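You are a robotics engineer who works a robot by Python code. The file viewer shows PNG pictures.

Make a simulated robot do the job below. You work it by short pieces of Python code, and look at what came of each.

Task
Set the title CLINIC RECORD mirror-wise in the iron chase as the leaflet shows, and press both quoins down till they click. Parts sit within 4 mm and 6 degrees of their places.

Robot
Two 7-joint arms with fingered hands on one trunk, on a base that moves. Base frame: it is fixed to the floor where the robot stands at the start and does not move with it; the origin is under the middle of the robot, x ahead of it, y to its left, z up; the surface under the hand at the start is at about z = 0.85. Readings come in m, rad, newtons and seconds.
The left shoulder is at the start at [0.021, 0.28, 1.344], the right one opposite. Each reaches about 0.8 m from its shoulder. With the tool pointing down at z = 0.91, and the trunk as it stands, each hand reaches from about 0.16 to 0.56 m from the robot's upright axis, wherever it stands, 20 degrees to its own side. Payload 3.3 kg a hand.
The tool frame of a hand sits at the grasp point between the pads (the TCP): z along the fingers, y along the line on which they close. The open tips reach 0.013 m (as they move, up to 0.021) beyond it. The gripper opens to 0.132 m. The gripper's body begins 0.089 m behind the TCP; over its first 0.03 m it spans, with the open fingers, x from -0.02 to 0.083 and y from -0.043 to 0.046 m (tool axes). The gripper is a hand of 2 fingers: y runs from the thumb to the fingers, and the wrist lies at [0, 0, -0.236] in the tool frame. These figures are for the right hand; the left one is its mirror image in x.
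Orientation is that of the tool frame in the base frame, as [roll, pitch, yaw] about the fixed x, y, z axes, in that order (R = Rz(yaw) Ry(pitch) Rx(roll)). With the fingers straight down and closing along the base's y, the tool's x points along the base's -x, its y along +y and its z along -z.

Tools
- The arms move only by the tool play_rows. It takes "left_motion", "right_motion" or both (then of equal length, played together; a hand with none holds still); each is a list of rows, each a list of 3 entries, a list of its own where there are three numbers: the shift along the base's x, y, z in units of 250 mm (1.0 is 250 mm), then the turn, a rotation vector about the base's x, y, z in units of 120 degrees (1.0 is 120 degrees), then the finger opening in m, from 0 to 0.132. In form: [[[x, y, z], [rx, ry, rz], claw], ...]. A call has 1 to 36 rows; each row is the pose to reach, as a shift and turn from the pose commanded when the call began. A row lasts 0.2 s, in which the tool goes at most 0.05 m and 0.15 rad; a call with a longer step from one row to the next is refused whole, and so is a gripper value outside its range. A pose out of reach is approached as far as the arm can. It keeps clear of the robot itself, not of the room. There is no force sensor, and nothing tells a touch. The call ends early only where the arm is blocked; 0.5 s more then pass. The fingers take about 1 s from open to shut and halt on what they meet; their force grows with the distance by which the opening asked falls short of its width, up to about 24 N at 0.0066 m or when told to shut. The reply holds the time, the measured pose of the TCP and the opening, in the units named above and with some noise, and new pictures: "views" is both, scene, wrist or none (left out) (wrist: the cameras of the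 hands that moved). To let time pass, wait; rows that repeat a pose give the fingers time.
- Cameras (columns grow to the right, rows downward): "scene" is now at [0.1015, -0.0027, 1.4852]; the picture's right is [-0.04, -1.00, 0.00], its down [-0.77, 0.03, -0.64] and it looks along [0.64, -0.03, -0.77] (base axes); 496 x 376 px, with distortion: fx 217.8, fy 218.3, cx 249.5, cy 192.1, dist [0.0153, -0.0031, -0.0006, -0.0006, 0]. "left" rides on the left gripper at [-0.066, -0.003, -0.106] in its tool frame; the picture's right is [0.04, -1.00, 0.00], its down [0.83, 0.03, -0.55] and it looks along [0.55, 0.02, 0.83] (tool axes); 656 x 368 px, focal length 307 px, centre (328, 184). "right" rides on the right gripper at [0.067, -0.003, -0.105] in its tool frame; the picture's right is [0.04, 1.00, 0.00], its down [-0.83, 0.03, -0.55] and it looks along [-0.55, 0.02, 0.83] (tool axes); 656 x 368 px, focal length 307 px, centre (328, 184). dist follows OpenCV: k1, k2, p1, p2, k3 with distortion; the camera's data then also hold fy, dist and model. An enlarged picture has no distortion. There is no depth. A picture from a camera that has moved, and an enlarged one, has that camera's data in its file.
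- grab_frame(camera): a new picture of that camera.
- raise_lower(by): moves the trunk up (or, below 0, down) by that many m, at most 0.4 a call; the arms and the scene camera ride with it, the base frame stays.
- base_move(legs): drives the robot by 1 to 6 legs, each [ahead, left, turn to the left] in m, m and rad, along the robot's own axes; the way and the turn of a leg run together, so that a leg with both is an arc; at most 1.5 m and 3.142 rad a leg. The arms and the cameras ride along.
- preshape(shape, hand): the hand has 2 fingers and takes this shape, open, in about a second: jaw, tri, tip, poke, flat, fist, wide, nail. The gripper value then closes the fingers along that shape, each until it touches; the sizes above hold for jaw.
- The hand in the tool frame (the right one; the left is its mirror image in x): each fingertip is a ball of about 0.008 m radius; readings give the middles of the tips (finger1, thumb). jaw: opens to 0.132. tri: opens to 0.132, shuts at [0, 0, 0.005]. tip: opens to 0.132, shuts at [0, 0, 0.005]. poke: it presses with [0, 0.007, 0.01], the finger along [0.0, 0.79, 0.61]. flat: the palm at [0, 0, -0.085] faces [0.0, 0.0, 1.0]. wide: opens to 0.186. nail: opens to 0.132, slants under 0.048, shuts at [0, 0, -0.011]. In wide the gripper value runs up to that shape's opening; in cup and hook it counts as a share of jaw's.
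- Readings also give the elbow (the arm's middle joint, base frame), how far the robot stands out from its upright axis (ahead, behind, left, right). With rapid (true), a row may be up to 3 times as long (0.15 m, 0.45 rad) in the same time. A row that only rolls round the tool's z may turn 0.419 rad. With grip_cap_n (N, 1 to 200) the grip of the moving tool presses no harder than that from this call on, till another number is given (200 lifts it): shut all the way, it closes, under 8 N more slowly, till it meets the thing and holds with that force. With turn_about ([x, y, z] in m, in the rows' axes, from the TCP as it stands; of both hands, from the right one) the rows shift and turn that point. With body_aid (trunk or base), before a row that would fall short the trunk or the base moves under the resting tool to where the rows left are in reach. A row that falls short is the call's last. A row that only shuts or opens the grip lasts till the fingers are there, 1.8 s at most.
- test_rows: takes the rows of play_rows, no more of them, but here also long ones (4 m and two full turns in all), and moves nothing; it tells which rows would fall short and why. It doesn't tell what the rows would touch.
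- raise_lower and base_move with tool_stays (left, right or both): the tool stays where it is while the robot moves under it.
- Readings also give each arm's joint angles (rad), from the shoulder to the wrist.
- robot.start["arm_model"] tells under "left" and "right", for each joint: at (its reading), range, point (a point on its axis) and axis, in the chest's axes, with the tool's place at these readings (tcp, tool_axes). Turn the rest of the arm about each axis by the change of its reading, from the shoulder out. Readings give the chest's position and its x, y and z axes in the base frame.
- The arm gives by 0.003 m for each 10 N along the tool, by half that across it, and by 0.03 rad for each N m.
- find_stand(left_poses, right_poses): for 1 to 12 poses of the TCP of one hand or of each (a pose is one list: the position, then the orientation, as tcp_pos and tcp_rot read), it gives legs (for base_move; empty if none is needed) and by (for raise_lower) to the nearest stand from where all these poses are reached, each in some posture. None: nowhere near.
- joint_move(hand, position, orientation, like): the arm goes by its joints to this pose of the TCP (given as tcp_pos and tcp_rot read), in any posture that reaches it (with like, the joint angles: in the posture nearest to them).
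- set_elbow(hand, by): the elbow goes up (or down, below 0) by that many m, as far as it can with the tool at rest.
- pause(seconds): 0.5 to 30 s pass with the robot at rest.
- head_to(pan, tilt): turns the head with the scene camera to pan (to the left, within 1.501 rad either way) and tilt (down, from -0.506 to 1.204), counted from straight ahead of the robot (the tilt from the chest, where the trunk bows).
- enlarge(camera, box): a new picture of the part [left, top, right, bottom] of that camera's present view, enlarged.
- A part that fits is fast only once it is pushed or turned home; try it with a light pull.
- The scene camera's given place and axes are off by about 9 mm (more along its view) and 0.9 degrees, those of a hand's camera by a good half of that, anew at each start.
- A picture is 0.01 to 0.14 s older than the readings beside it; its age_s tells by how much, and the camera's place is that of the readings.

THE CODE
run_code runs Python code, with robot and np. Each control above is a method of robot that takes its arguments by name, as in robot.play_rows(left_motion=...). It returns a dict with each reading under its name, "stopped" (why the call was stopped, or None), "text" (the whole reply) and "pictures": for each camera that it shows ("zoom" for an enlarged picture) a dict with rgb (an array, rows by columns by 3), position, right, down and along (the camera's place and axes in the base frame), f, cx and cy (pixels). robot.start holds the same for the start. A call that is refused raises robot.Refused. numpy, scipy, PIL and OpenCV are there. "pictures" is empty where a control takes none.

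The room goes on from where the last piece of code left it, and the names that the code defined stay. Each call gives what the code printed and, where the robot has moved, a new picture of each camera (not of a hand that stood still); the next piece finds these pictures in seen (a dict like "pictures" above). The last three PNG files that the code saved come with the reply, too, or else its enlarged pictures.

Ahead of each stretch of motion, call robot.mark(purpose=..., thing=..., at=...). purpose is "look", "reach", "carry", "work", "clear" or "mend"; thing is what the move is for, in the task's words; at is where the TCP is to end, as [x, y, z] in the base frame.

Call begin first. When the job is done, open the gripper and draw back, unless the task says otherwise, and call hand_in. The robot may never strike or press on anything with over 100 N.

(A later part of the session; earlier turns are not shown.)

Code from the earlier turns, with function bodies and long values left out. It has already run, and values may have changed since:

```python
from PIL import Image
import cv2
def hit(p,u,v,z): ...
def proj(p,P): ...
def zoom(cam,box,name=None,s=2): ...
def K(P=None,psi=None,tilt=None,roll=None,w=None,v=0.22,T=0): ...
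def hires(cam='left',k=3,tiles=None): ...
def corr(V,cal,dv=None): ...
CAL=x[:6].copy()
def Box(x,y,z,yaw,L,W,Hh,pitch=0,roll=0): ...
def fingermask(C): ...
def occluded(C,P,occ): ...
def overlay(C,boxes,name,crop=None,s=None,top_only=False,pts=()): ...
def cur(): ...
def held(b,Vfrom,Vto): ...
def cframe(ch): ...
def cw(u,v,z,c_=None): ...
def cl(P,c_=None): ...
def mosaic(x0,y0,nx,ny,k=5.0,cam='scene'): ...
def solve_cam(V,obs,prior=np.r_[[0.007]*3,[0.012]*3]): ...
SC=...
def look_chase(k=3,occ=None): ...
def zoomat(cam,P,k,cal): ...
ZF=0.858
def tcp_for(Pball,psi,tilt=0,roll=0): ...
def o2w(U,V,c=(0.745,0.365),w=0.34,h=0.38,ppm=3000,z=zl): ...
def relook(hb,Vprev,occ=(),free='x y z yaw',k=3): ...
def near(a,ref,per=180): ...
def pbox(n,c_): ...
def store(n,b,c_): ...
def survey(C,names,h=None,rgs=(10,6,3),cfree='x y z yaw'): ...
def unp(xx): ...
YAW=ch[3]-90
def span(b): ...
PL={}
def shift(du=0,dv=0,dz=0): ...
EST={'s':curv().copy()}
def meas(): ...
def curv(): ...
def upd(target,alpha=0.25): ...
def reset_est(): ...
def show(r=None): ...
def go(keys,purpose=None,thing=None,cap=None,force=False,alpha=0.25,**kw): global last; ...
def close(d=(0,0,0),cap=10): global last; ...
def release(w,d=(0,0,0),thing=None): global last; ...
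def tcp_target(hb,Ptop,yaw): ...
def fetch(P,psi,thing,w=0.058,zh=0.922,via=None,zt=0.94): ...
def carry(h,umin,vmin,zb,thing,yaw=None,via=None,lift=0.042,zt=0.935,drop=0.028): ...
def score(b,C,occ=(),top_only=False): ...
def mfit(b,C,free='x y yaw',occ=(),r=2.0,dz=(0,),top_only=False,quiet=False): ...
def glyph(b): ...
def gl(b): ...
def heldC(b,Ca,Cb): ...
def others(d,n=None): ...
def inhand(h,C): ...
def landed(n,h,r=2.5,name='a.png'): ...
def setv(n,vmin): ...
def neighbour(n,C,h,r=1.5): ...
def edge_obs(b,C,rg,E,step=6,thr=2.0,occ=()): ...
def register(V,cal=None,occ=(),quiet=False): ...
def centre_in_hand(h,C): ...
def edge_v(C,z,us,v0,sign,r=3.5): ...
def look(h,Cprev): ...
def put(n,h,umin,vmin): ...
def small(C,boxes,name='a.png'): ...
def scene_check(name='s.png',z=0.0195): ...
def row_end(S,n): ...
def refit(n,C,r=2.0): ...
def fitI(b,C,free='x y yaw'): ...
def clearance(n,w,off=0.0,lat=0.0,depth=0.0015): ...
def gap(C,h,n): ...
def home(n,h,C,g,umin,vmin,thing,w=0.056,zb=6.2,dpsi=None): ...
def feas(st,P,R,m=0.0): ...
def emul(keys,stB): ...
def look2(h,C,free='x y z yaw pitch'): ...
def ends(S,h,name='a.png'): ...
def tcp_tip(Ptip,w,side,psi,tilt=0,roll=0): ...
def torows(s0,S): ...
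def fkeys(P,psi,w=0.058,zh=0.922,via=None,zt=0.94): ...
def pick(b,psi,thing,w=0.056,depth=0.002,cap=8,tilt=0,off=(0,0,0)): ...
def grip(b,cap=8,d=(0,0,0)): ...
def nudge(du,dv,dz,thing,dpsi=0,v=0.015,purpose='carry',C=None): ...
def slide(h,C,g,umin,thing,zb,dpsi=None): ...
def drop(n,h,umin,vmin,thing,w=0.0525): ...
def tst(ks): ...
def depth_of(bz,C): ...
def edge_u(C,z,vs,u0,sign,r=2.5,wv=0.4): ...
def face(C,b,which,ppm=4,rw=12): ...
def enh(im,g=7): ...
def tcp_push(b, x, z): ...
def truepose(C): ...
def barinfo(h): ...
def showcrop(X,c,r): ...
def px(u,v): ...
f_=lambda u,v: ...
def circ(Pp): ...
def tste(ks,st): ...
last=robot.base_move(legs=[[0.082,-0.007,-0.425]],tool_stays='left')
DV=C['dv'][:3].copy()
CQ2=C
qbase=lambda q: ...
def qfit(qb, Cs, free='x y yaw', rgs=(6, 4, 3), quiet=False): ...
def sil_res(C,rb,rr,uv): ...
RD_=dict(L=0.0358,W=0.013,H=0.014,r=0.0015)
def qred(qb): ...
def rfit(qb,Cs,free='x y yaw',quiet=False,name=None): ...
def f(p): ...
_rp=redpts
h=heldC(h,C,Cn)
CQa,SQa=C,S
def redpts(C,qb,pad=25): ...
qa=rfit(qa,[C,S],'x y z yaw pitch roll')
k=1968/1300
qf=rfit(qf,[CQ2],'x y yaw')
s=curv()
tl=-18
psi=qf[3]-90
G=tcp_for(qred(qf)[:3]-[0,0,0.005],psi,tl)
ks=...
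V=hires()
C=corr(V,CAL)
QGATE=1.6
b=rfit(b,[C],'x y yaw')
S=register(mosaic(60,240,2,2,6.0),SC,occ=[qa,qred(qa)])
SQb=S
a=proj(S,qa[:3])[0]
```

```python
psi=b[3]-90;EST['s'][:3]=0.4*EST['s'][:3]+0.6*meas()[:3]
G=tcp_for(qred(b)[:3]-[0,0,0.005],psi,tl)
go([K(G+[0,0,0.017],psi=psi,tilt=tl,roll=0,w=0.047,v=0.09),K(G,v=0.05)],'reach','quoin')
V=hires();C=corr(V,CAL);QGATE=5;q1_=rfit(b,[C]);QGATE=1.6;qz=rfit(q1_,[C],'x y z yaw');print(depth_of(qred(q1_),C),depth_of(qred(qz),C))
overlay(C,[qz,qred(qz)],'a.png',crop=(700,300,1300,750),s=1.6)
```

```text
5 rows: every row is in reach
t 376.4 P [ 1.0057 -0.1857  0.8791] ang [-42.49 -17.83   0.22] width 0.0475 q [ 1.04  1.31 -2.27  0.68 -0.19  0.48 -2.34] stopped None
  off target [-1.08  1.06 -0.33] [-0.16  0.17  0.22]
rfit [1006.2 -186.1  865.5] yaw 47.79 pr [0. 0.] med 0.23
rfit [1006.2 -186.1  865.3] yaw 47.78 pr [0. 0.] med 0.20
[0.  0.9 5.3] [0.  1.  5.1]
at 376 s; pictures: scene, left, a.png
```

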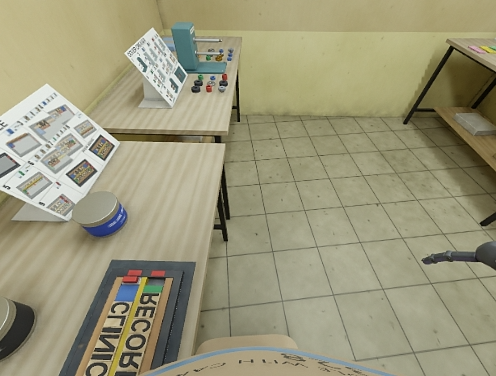

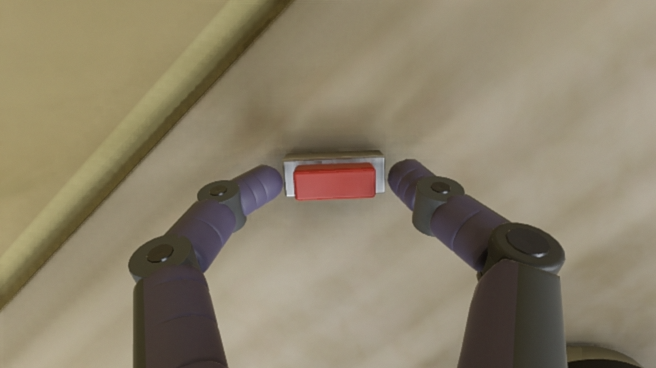

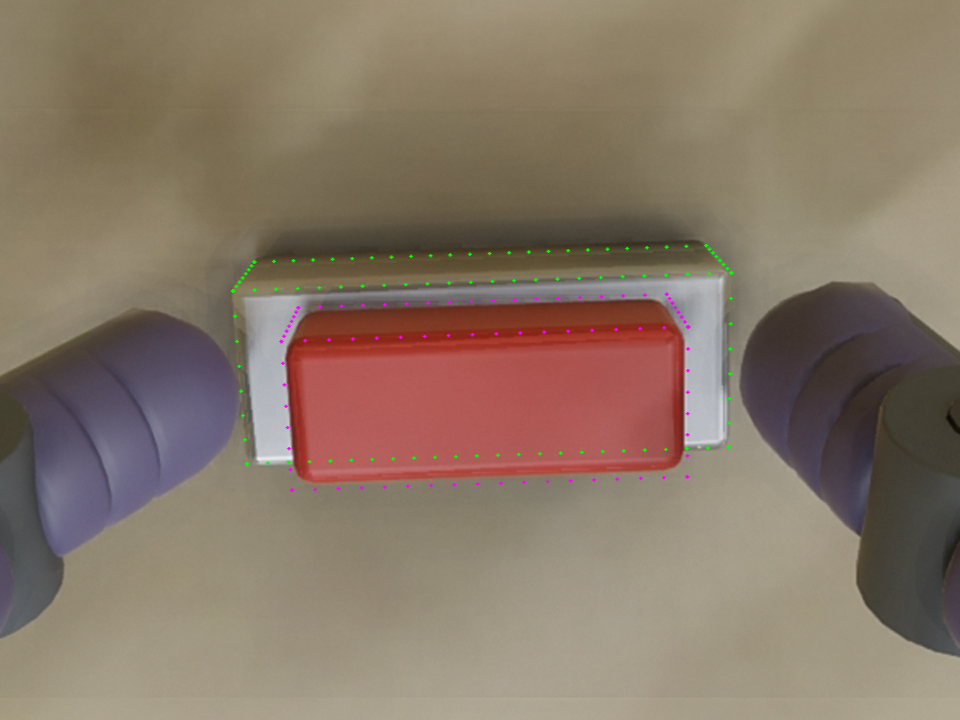

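```python
close(cap=9);V=hires();C=corr(V,CAL);Vq_c=V;h=rfit(centre_in_hand(qz,C),[C],'x y z yaw');print(depth_of(qred(h),C))
assert 0.030<last['left_width']<0.037 and depth_of(qred(h),C)[2]>3.5
yaw=near(YAW,h[3]+130,180)
T,psi=tcp_target(h,cw(109.0,239.5,ZF+0.0215+h[6])-DV,yaw);s=curv();print(psi,T)
ks=[K(s[:3]+[0,0,0.02],v=0.07),K(s[:3]+[-0.02,-0.008,0.065],v=0.13),K([0.885,-0.24,0.996],psi=-12,v=0.17),K([0.68,-0.29,0.998],psi=38,v=0.2),K(T+[0.03,0,0.05],psi=psi-5,v=0.18),K(T+[0,0,0.02],psi=psi,v=0.09),K(T,v=0.05)]
print(tst(ks+[K(T-[0,0,0.021])]))
go(ks,'carry','quoin',sig=0.15)
assert last['left_width']>0.028
V=hires();h1=heldC(h,C,corr(V,CAL));Cn=register(V,occ=[h1,qred(h1),qa,qred(qa)]);h=heldC(h,C,Cn);C=Cn;print(span(h))
S=register(mosaic(60,240,2,2,6.0),SC,occ=[h,qred(h),qa,qred(qa)])
overlay(C,[h,qred(h)],'a.png',crop=(600,200,1400,800),s=1.4)
a=proj(S,h[:3])[0];overlay(S,[h,qred(h)],'s.png',crop=(max(0,a[0]-200),max(0,a[1]-80),a[0]+130,a[1]+110),s=3.5)
```

```text
t 377.9 P [ 1.0059 -0.1855  0.8791] ang [-42.5  -17.85   0.3 ] width 0.0342 q [ 1.04  1.31 -2.27  0.68 -0.19  0.48 -2.34] stopped None
  off [-0.6   0.98 -0.25]
rfit [1007.  -185.2  866.2] yaw 47.16 pr [0. 0.] med 0.15
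[0.9 0.9 6. ]
88.41535006027684 [ 0.4504 -0.2878  0.9079]
(26, 'every row is in reach | left fingertips at the last pose, as now bent (base frame): [[0.424, -0.286, 0.881], [0.473, -0.288, 0.882]]')
26 rows: every row is in reach
t 384.2 P [ 0.4494 -0.2865  0.9079] ang [ 88.43 -18.01  -0.1 ] width 0.0319 q [ 1.52  0.41 -2.11  1.58 -1.16  0.22  1.08] stopped None
  off target [-1.03  1.26 -0.01] [ 0.01 -0.08 -0.22]
reg [ 0.2 -1.5 -0.6 -0.5  0.2 -0.2] [(106, 0.42), (216, 0.2), (8, 0.36)]
u 84.5..133.2 v 230.6..248.5 bottom 20.8..21.1 dyaw -0.12
reg [ 1.4 -0.4 -0.4 -0.6 -0.9  0.3] [(114, 1.21), (162, 0.47), (1, 0.28), (11, 2.02)]
at 384 s; pictures: scene, left, a.png, s.png
```

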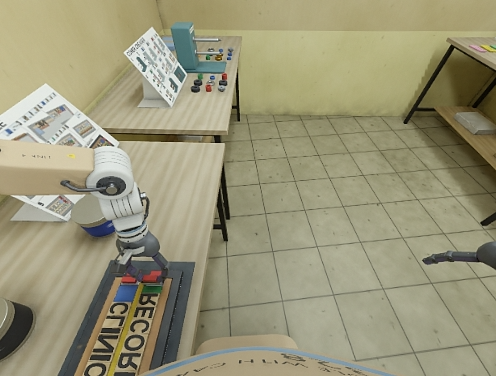

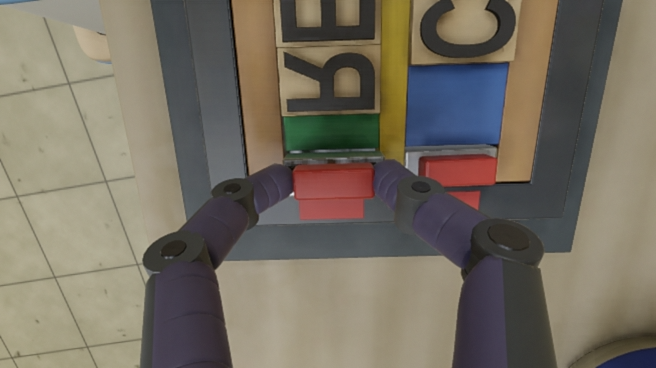

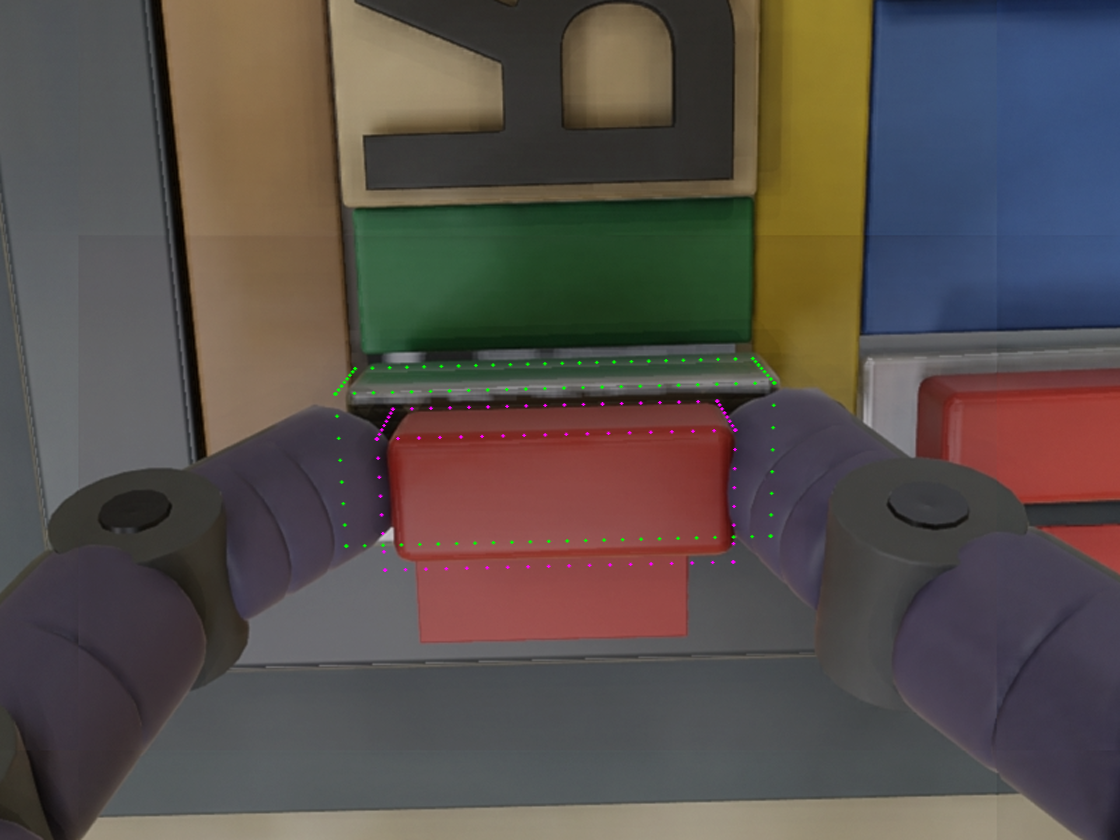

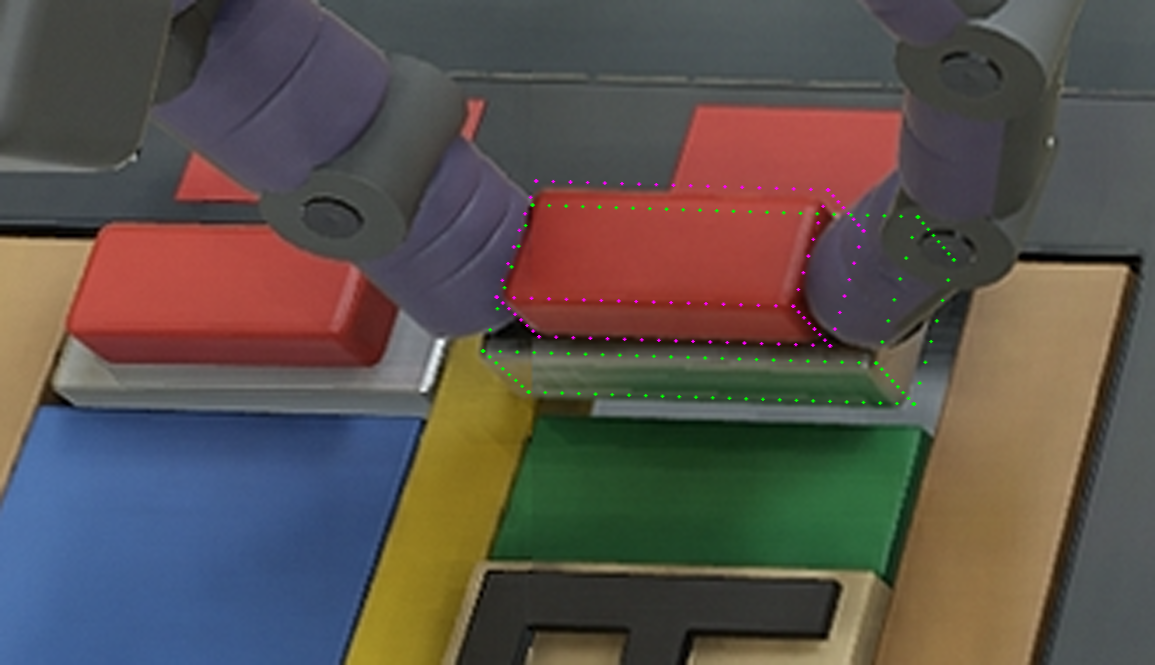

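```python
QGATE=1.5;h0_=h.copy();h0_[:3]+=shift(-1,0,-1)
hz=rfit(h0_,[C,S],'x y z yaw');hz=rfit(hz,[C,S],'x y z yaw');print(span(hz),depth_of(qred(hz),C))
print('yellow',edge_u(C,ZF+0.0154,[213,218,223,227],83.5,0).tolist(),'bar',edge_u(C,ZF+0.0154,[213,218,223,227],134.6,1).tolist())
print('yellow',edge_u(S,ZF+0.0154,[213,218,223,227],83.5,0).tolist(),'bar',edge_u(S,ZF+0.0154,[213,218,223,227,233],134.6,1).tolist())
overlay(C,[hz,qred(hz)],'a.png',crop=(700,350,1300,700),s=1.9)
```

```text
rfit [ 449.3 -287.   894.6] yaw 178.04 pr [ 0.37 -0.13] med 0.87
rfit [ 449.4 -287.   894.6] yaw 178.06 pr [ 0.37 -0.13] med 0.88
u 83.8..132.5 v 230.2..248.0 bottom 21.0..21.4 dyaw -0.02 [0.3 0.6 6.3]
yellow [[83.3, 44.4], [83.3, 55.8], [83.2, 51.8], [83.5, 33.0]] bar [[134.6, 44.2], [134.6, 43.5], [134.7, 46.0], [134.7, 42.7]]
yellow [[83.2, 39.4], [83.1, 34.9], [83.1, 29.1], [83.2, 23.5]] bar [[134.7, 37.6], [134.8, 33.6], [134.7, 40.9], [134.7, 37.0], [135.2, 11.7]]
at 384 s; pictures: a.png
```

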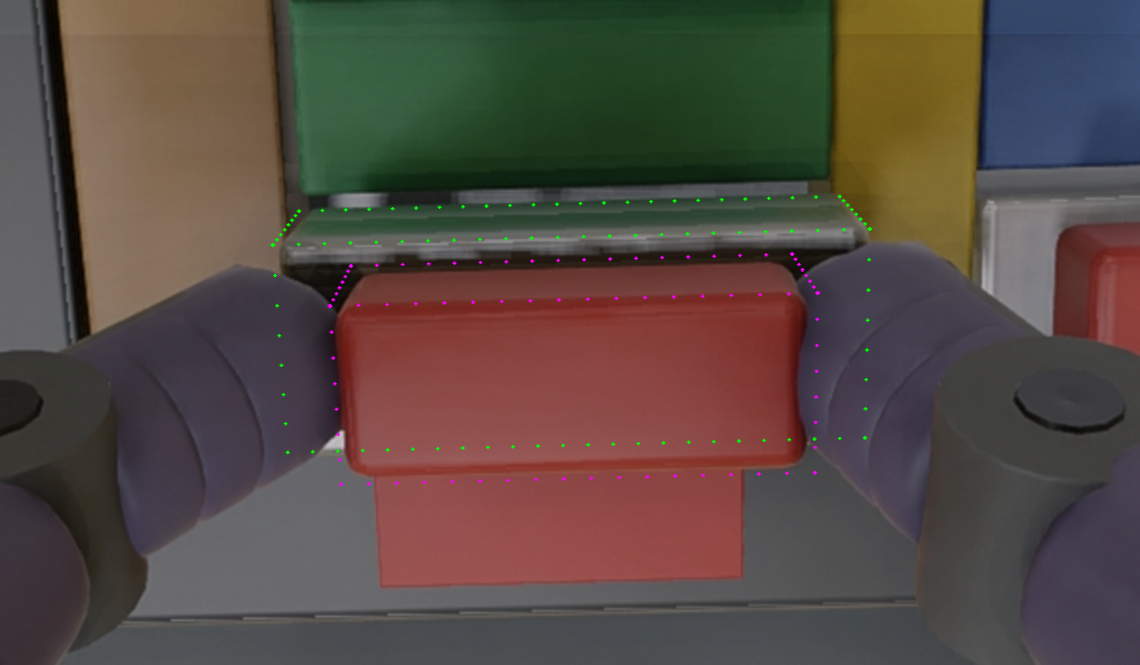

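```python
h=hz;c=curv();Pt,Rt_=truepose(C);P=c[:3]+0.3*(Pt-c[:3]);print(cl(Pt)-cl(c[:3]))
go([K(P+shift(0.95,0.4,-3),v=0.015),K(P+shift(0.95,0.4,-18.6),v=0.025)],'carry','quoin',sig=0.08)
V=hires();h1=heldC(h,C,corr(V,CAL));Cn=register(V,occ=[h1,qred(h1),qa,qred(qa)]);h=heldC(h,C,Cn);C=Cn;print(span(h),last['left_fingertips'])
overlay(C,[h,qred(h)],'b.png',crop=(600,200,1400,800),s=1.2)
if cl(h[:3])[2]-15.4<4:
    release(0.0415,thing='quoin')
    V=hires();C=register(V,occ=[h,qred(h),qa,qred(qa)])
S=register(mosaic(60,240,2,2,6.0),SC,occ=[h,qred(h),qa,qred(qa)])
overlay(C,[h,qred(h)],'a.png',crop=(600,200,1600,800),s=1.2)
a=proj(S,h[:3])[0];overlay(S,[],'s.png',crop=(max(0,a[0]-200),max(0,a[1]-80),a[0]+130,a[1]+110),s=3.5)
```

```text
[ 0.5918  0.5538 -0.6484]
5 rows: every row is in reach
t 385.4 P [ 0.4469 -0.2886  0.89  ] ang [ 88.31 -18.06   0.05] width 0.0321 q [ 1.48  0.39 -2.12  1.52 -1.13  0.21  1.06] stopped None
  off target [-2.06 -0.6   0.87] [-0.11 -0.11 -0.01]
reg [ 0.8  0.2  0.2  0.  -0.3  0.2] [(64, 0.12), (165, 0.08), (8, 1.81)]
u 85.6..134.3 v 230.5..248.4 bottom 4.0..4.3 dyaw -0.07 [[0.0004, 0.0249, 0.0054], [0.0003, -0.0233, 0.0051]]
reg [ 1.4 -0.4 -0.5 -0.5 -0.9  0.3] [(112, 1.22), (163, 0.47), (15, 1.81)]
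at 385 s; pictures: scene, left, b.png, a.png, s.png
```

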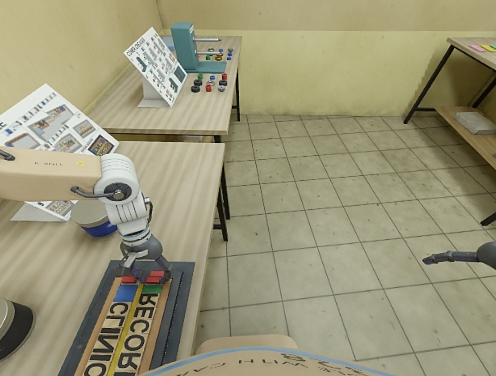

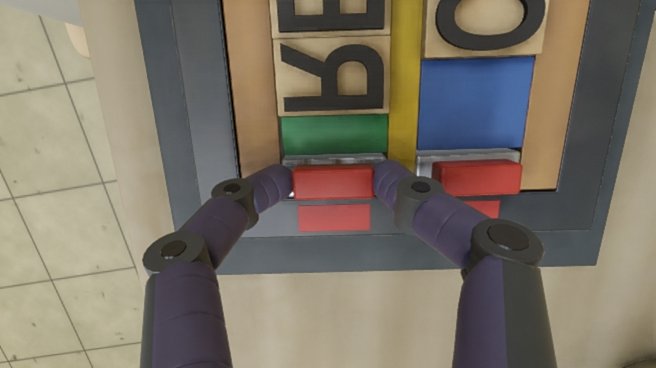

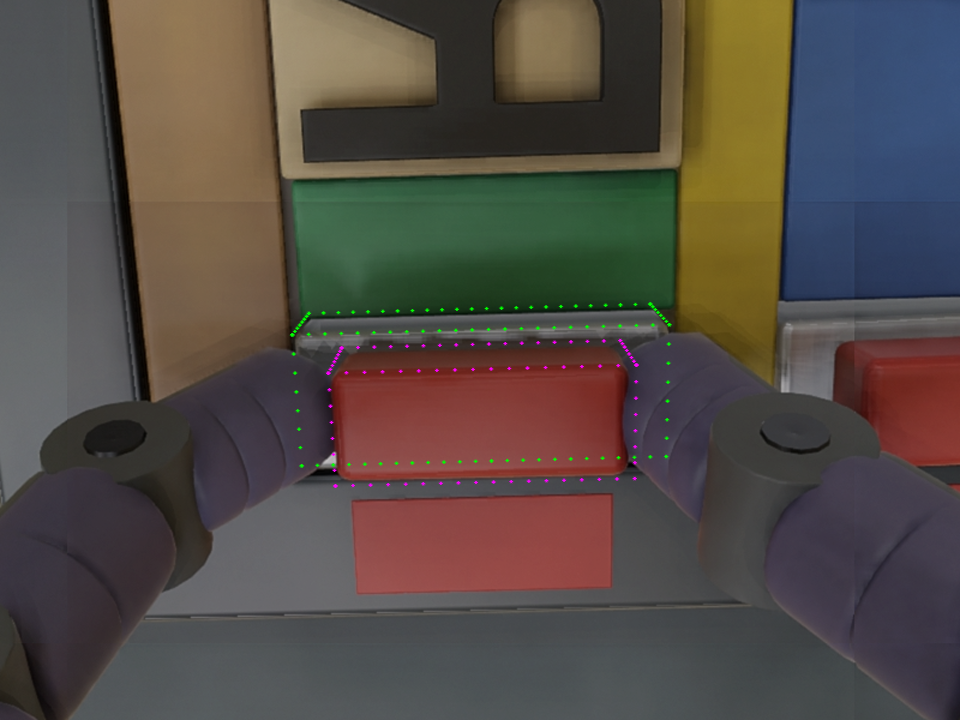

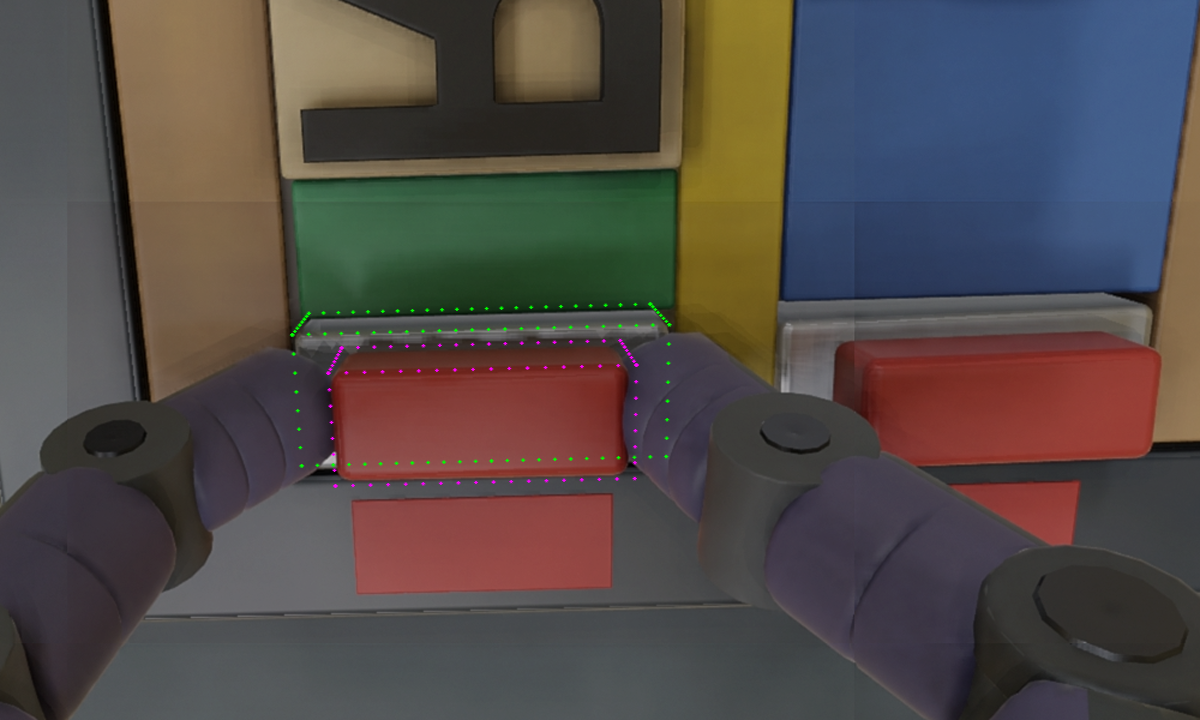

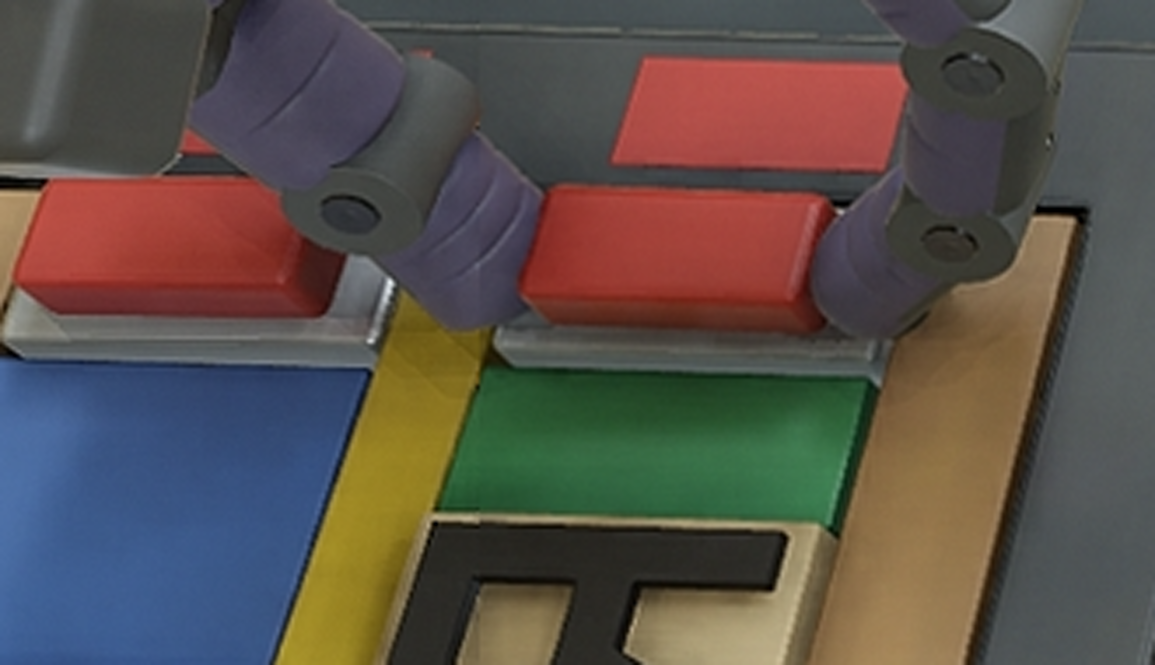

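```python
c=curv()
go([K(c[:3]+shift(-0.4,0,-2.3),v=0.012)],'carry','quoin',sig=0.06)
release(0.0415,thing='quoin')
V=hires();h[2]=qa[2];C=register(V,occ=[h,qred(h),qa,qred(qa)]);CQb=C
S=register(mosaic(60,240,2,2,6.0),SC,occ=[h,qred(h),qa,qred(qa)]);SQc=S
QGATE=2;qc=rfit(h,[C,S],'x y z yaw');QGATE=1.3;qc=rfit(qc,[C,S],'x y z yaw');print(span(qc))
qa[7:]=0;qa[3]=YAW;qa[2]=0.875;QGATE=2;qa=rfit(qa,[CQa,SQb],'x y z yaw');QGATE=1.3;qa=rfit(qa,[CQa,SQb],'x y z yaw');print(span(qa))
overlay(C,[qc,qred(qc),qa,qred(qa)],'a.png',crop=(600,200,1600,800),s=1.2)
a=proj(S,h[:3])[0];overlay(S,[],'s.png',crop=(max(0,a[0]-200),max(0,a[1]-80),a[0]+130,a[1]+110),s=3.5)
```

```text
2 rows: every row is in reach
t 386.0 P [ 0.4471 -0.2878  0.8886] ang [ 88.39 -17.98   0.04] width 0.0321 q [ 1.47  0.39 -2.12  1.52 -1.13  0.21  1.05] stopped None
  off target [-1.8   0.29  1.59] [ 0.   -0.01 -0.02]
t 387.5 P [ 0.4495 -0.2882  0.8881] ang [ 88.5  -17.98  -0.18] width 0.0439 q [ 1.48  0.38 -2.12  1.52 -1.13  0.21  1.05] stopped None
reg [-0.2 -1.2 -0.1  0.   0.1 -0.7] [(95, 0.66), (236, 0.21), (6, 0.24)]
reg [ 1.4 -0.4 -0.4 -0.6 -1.   0.3] [(77, 1.26), (164, 0.51), (1, 1.83), (23, 2.07)]
rfit [ 447.8 -288.7  874. ] yaw 178.54 pr [ 0.25 -0.22] med 0.48
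rfit [ 447.8 -288.7  874. ] yaw 178.57 pr [ 0.25 -0.22] med 0.54
u 85.3..134.1 v 231.7..250.0 bottom 0.4..0.7 dyaw 0.50
rfit [ 512.2 -290.8  874.1] yaw -1.19 pr [0. 0.] med 0.74
rfit [ 512.2 -290.8  874.1] yaw -1.20 pr [0. 0.] med 0.64
u 20.8..69.6 v 231.6..250.0 bottom 0.7..0.7 dyaw 0.73
at 388 s; pictures: scene, left, a.png, s.png
```

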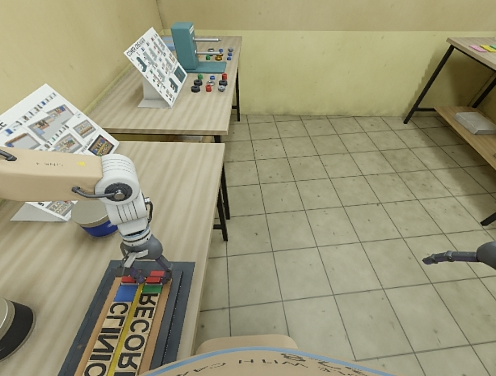

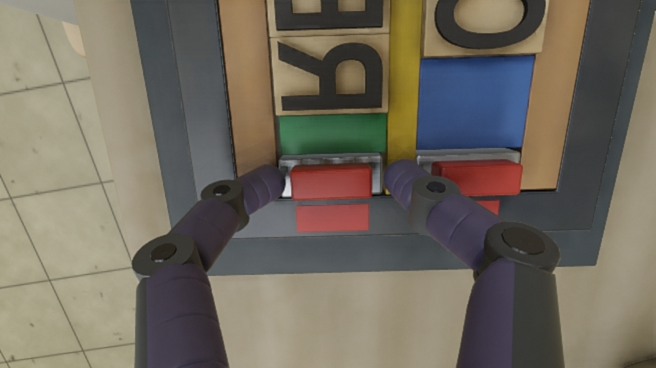

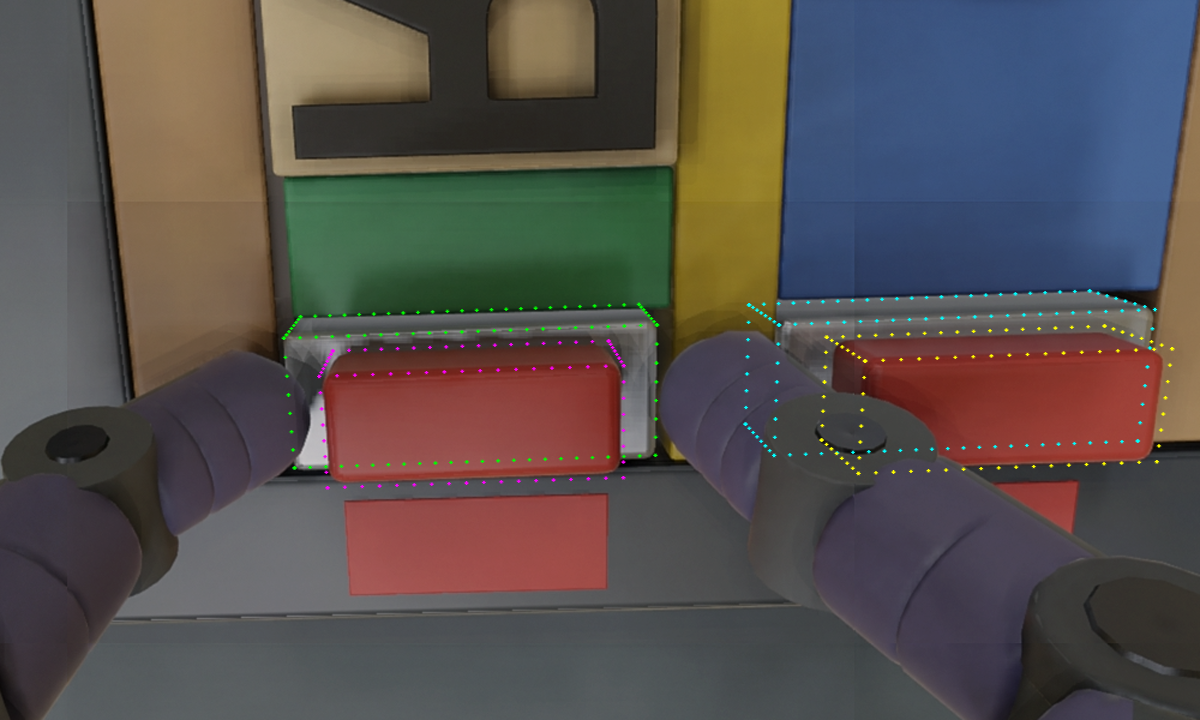

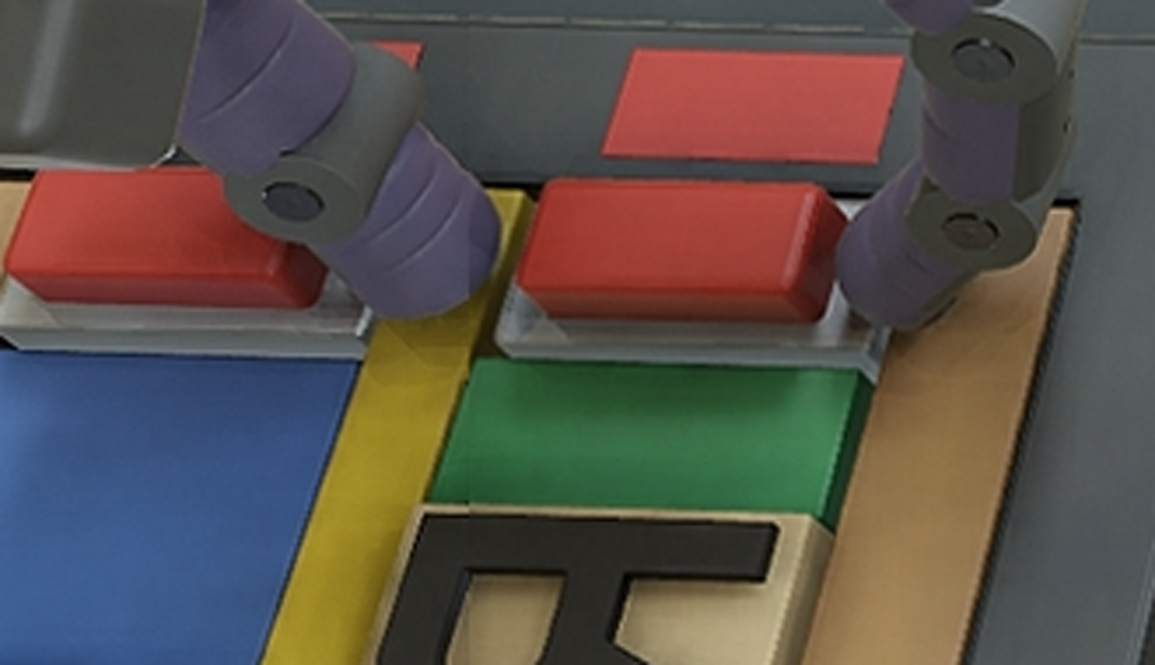

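```python
PL['qa']=qa;PL['qc']=qc
off=C['dv'][:3].copy();s=curv()
top2=cw(109.6,240.6,ZF+0.0301)-np.array([0,-0.001,0]);zc=0.0138
ks=[K(s[:3]+[0,0,0.021],v=0.07,tilt=-13),K(top2+[0,0,zc+0.008],psi=YAW+90,tilt=0,roll=0,w=0.0,v=0.05),K(top2+[0,0,zc+0.003],v=0.02)]
go(ks,'reach','quoin',cap=200,sig=0.09)
V=hires();C=register(V,occ=[qc,qred(qc),qa,qred(qa)]);Pt,Rt_=truepose(C);print('tcp',cl(Pt),'cmd',cl(curv()[:3]),last['left_fingertips'])
S=register(mosaic(60,240,2,2,6.0),SC,occ=[qc,qred(qc),qa,qred(qa)],quiet=True)
def qview(name='s.png'):
    Z=zoom('scene',[112,258,186,313]);Image.fromarray(Z['rgb'].astype(np.uint8)).resize((992,750),Image.BICUBIC).save(name);return Z
Zp0=qview();overlay(C,[],'a.png',crop=(600,200,1600,800),s=1.2)
```

```text
6 rows: every row is in reach
t 389.2 P [ 0.4477 -0.2863  0.9033] ang [88.22 -0.1   0.13] width 0.0 q [ 1.51  0.56 -2.09  1.97 -1.07 -0.25  1.28] stopped None
  off target [-0.19  1.1  -1.61] [ 0.14 -0.1   0.13]
reg [ 0.4 -0.7 -0.  -0.3  0.3  0.6] [(132, 0.53), (168, 0.21), (45, 0.36)]
tcp [109.3874 239.2005  45.278 ] cmd [109.6902 239.3273  46.4977] [[-0.0001, 0.007, 0.0056], [0.0003, -0.0063, 0.0053]]
at 389 s; pictures: scene, left, s.png, a.png
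```

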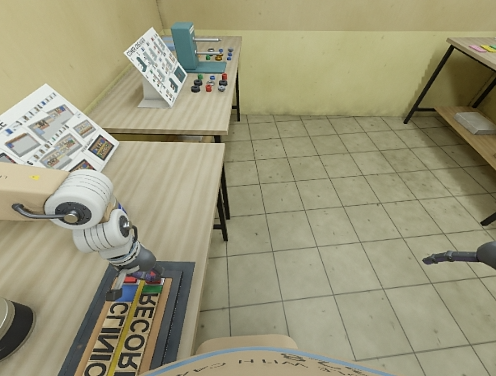

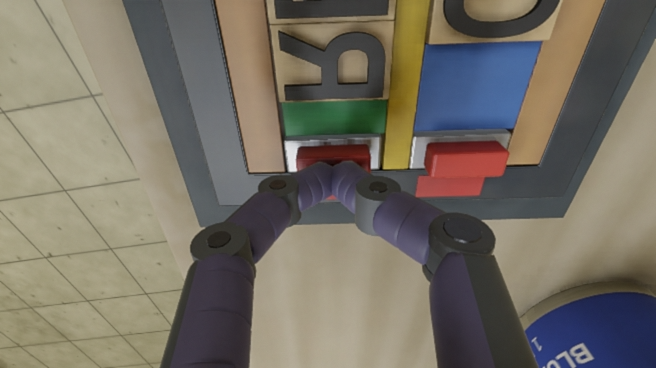

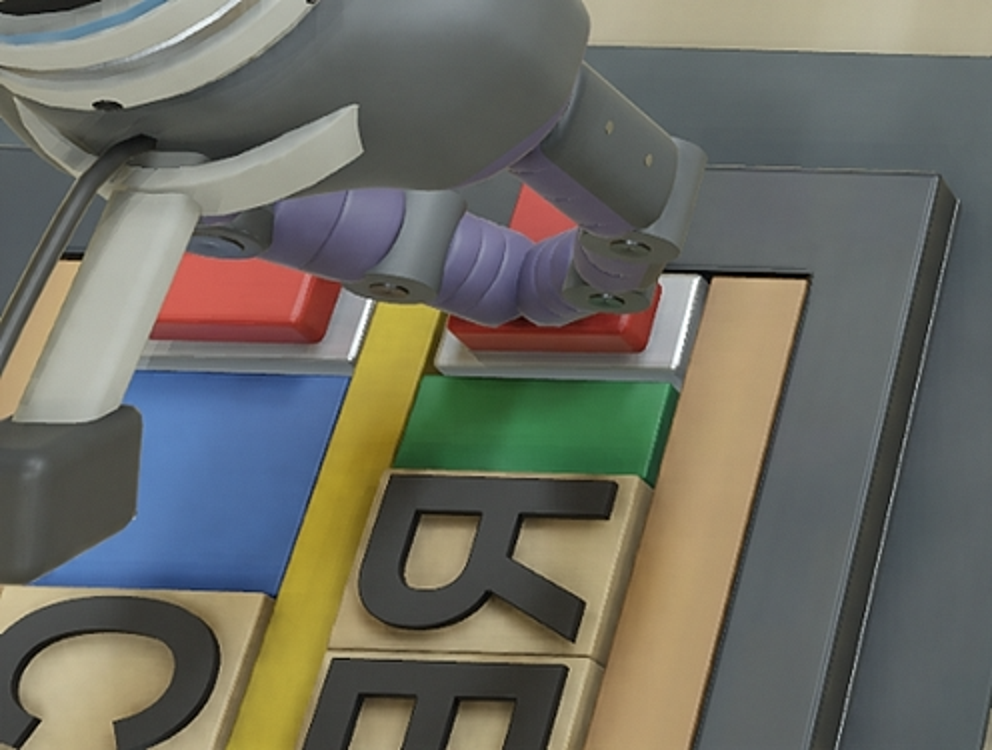

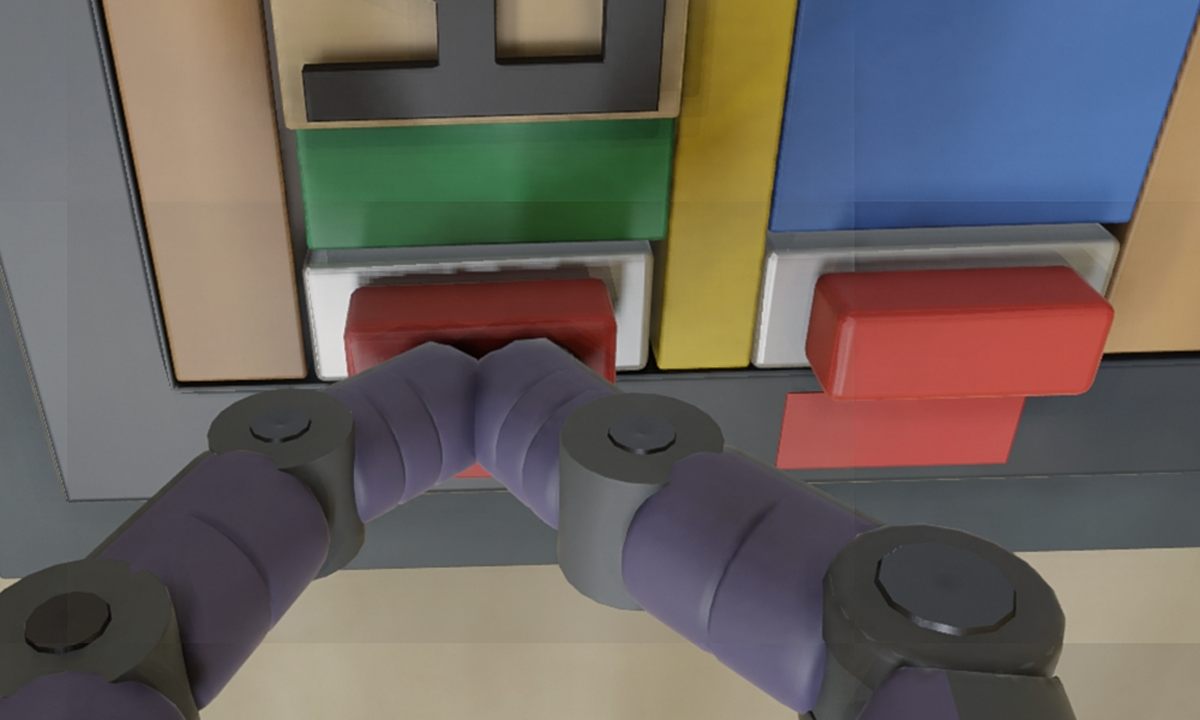

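```python
def press(d,dv=0,du=0,v=0.016,hold=0.4):
    c=curv();T=c[:3]+shift(du,dv,-d)
    go([K(c[:3]+shift(du,dv,-0.5),v=0.01),K(T,v=v),K(T,T=hold)],'work','quoin',sig=0.06,alpha=0.0)
    V=hires();C=register(V,occ=[qc,qred(qc),qa,qred(qa)]);Pt,Rt_=truepose(C);print('tcp',cl(Pt),'cmd',cl(curv()[:3]),last['left_fingertips']);return C
C=press(11,dv=1.0)
Zp1=qview();overlay(C,[],'a.png',crop=(600,200,1600,800),s=1.2)
```

```text
7 rows: every row is in reach
t 391.0 P [ 0.4467 -0.2858  0.9003] ang [88.16 -0.08  0.2 ] width 0.0 q [ 1.5   0.56 -2.09  1.95 -1.06 -0.25  1.26] stopped None
  off target [-1.1   2.3   6.82] [ 0.05 -0.06  0.17]
reg [ 0.5 -1.5  0.2 -0.5  0.4  0.5] [(131, 0.87), (155, 0.21), (47, 0.35)]
tcp [110.3268 239.5496  42.5108] cmd [109.6902 240.3273  35.4977] [[0.0004, 0.005, 0.0052], [-0.0003, -0.004, 0.0038]]
at 391 s; pictures: scene, s.png, a.png
```

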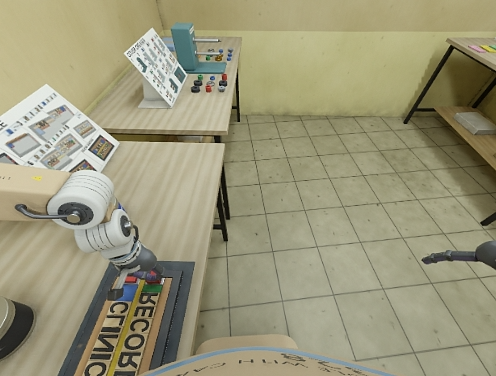

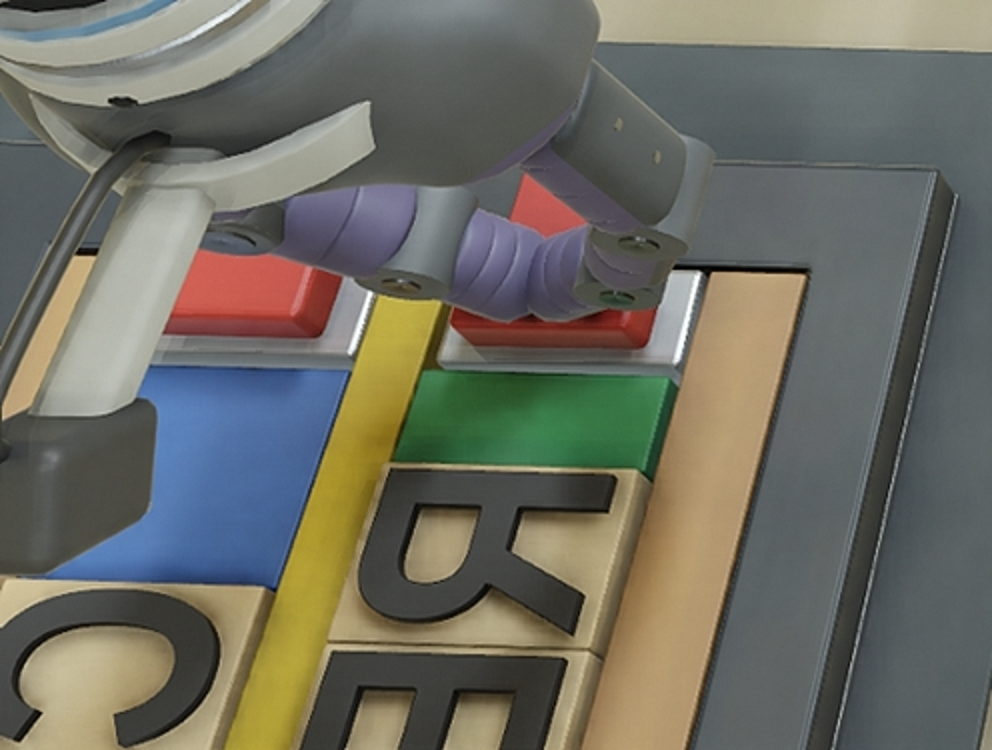

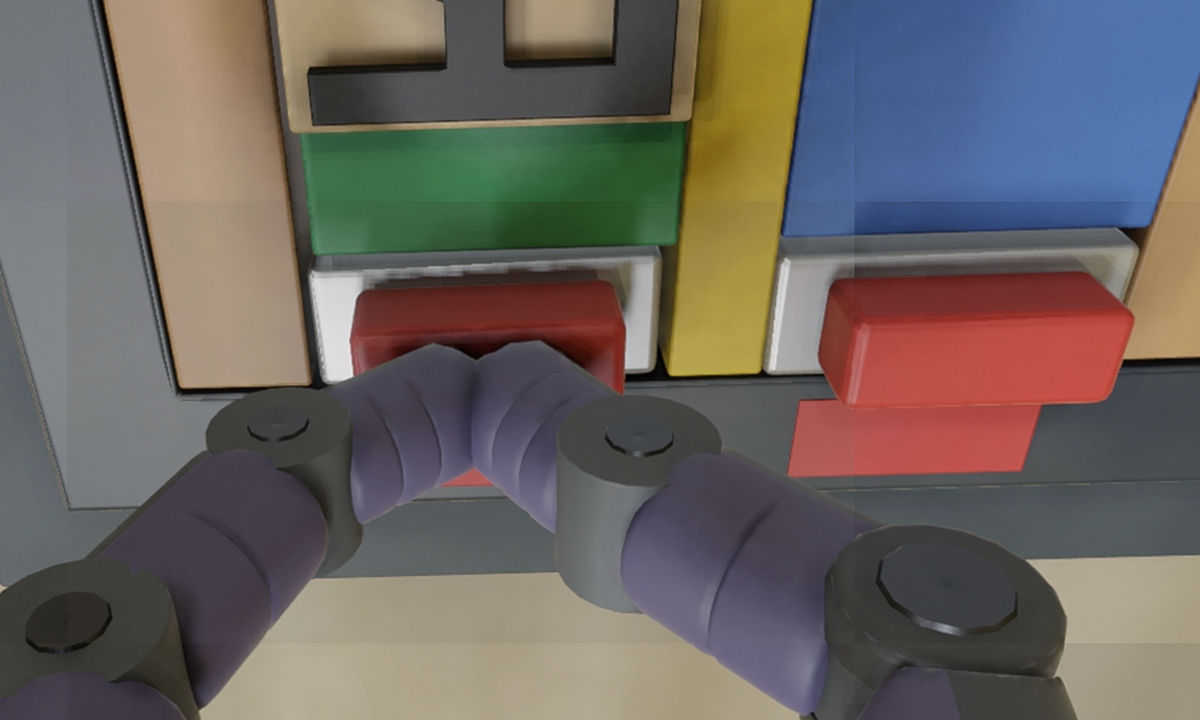

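```python
c=curv()
go([K(c[:3]+shift(0,0,15),v=0.04)],'clear','quoin',sig=0.06)
V=hires();C=register(V,occ=[qc,qred(qc),qa,qred(qa)]);Pt,Rt_=truepose(C);print('tcp',cl(Pt),'cmd',cl(curv()[:3]),last['left_fingertips'])
Zp2=qview();overlay(C,[],'a.png',crop=(600,200,1600,800),s=1.2)
def align(Za,Zb,box):
    g=lambda Z:cv2.cvtColor(Z['rgb'].astype(np.uint8),cv2.COLOR_RGB2GRAY).astype(np.float32)
    A,B=g(Za),g(Zb);x0,y0,x1,y1=box;r=cv2.matchTemplate(cv2.resize(B,None,fx=4,fy=4,interpolation=cv2.INTER_CUBIC),cv2.resize(A[y0:y1,x0:x1],None,fx=4,fy=4,interpolation=cv2.INTER_CUBIC),cv2.TM_CCOEFF_NORMED)
    r_=r[max(0,y0*4-40):y0*4+40,max(0,x0*4-40):x0*4+40];j,i=np.unravel_index(r_.argmax(),r_.shape);return np.array([i-40,j-40])/4
for Z in (Zp1,Zp2): print('chase',align(Zp0,Z,(170,225,330,320)),'red2',align(Zp0,Z,(270,163,335,180)),'red1',align(Zp0,Z,(120,150,175,178)))
```

```text
3 rows: every row is in reach
t 392.0 P [ 0.4462 -0.2874  0.9073] ang [88.29  0.03  0.2 ] width 0.0 q [ 1.52  0.56 -2.08  1.97 -1.08 -0.25  1.28] stopped None
  off target [-1.65  0.68 -1.15] [0.18 0.05 0.16]
reg [ 1.2 -0.7 -0.6 -0.1 -0.2  0.1] [(128, 0.14), (182, 0.29), (46, 0.5)]
tcp [110.1137 240.4029  48.7407] cmd [110.1078 240.1706  50.209 ] [[0.0004, 0.005, 0.0052], [-0.0003, -0.004, 0.0038]]
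chase [-0.25 -3.25] red2 [ 1. -2.] red1 [ 0.   -2.75]
chase [-0.25  0.  ] red2 [1.25 1.  ] red1 [0. 0.]
at 392 s; pictures: scene, left, s.png, a.png
```

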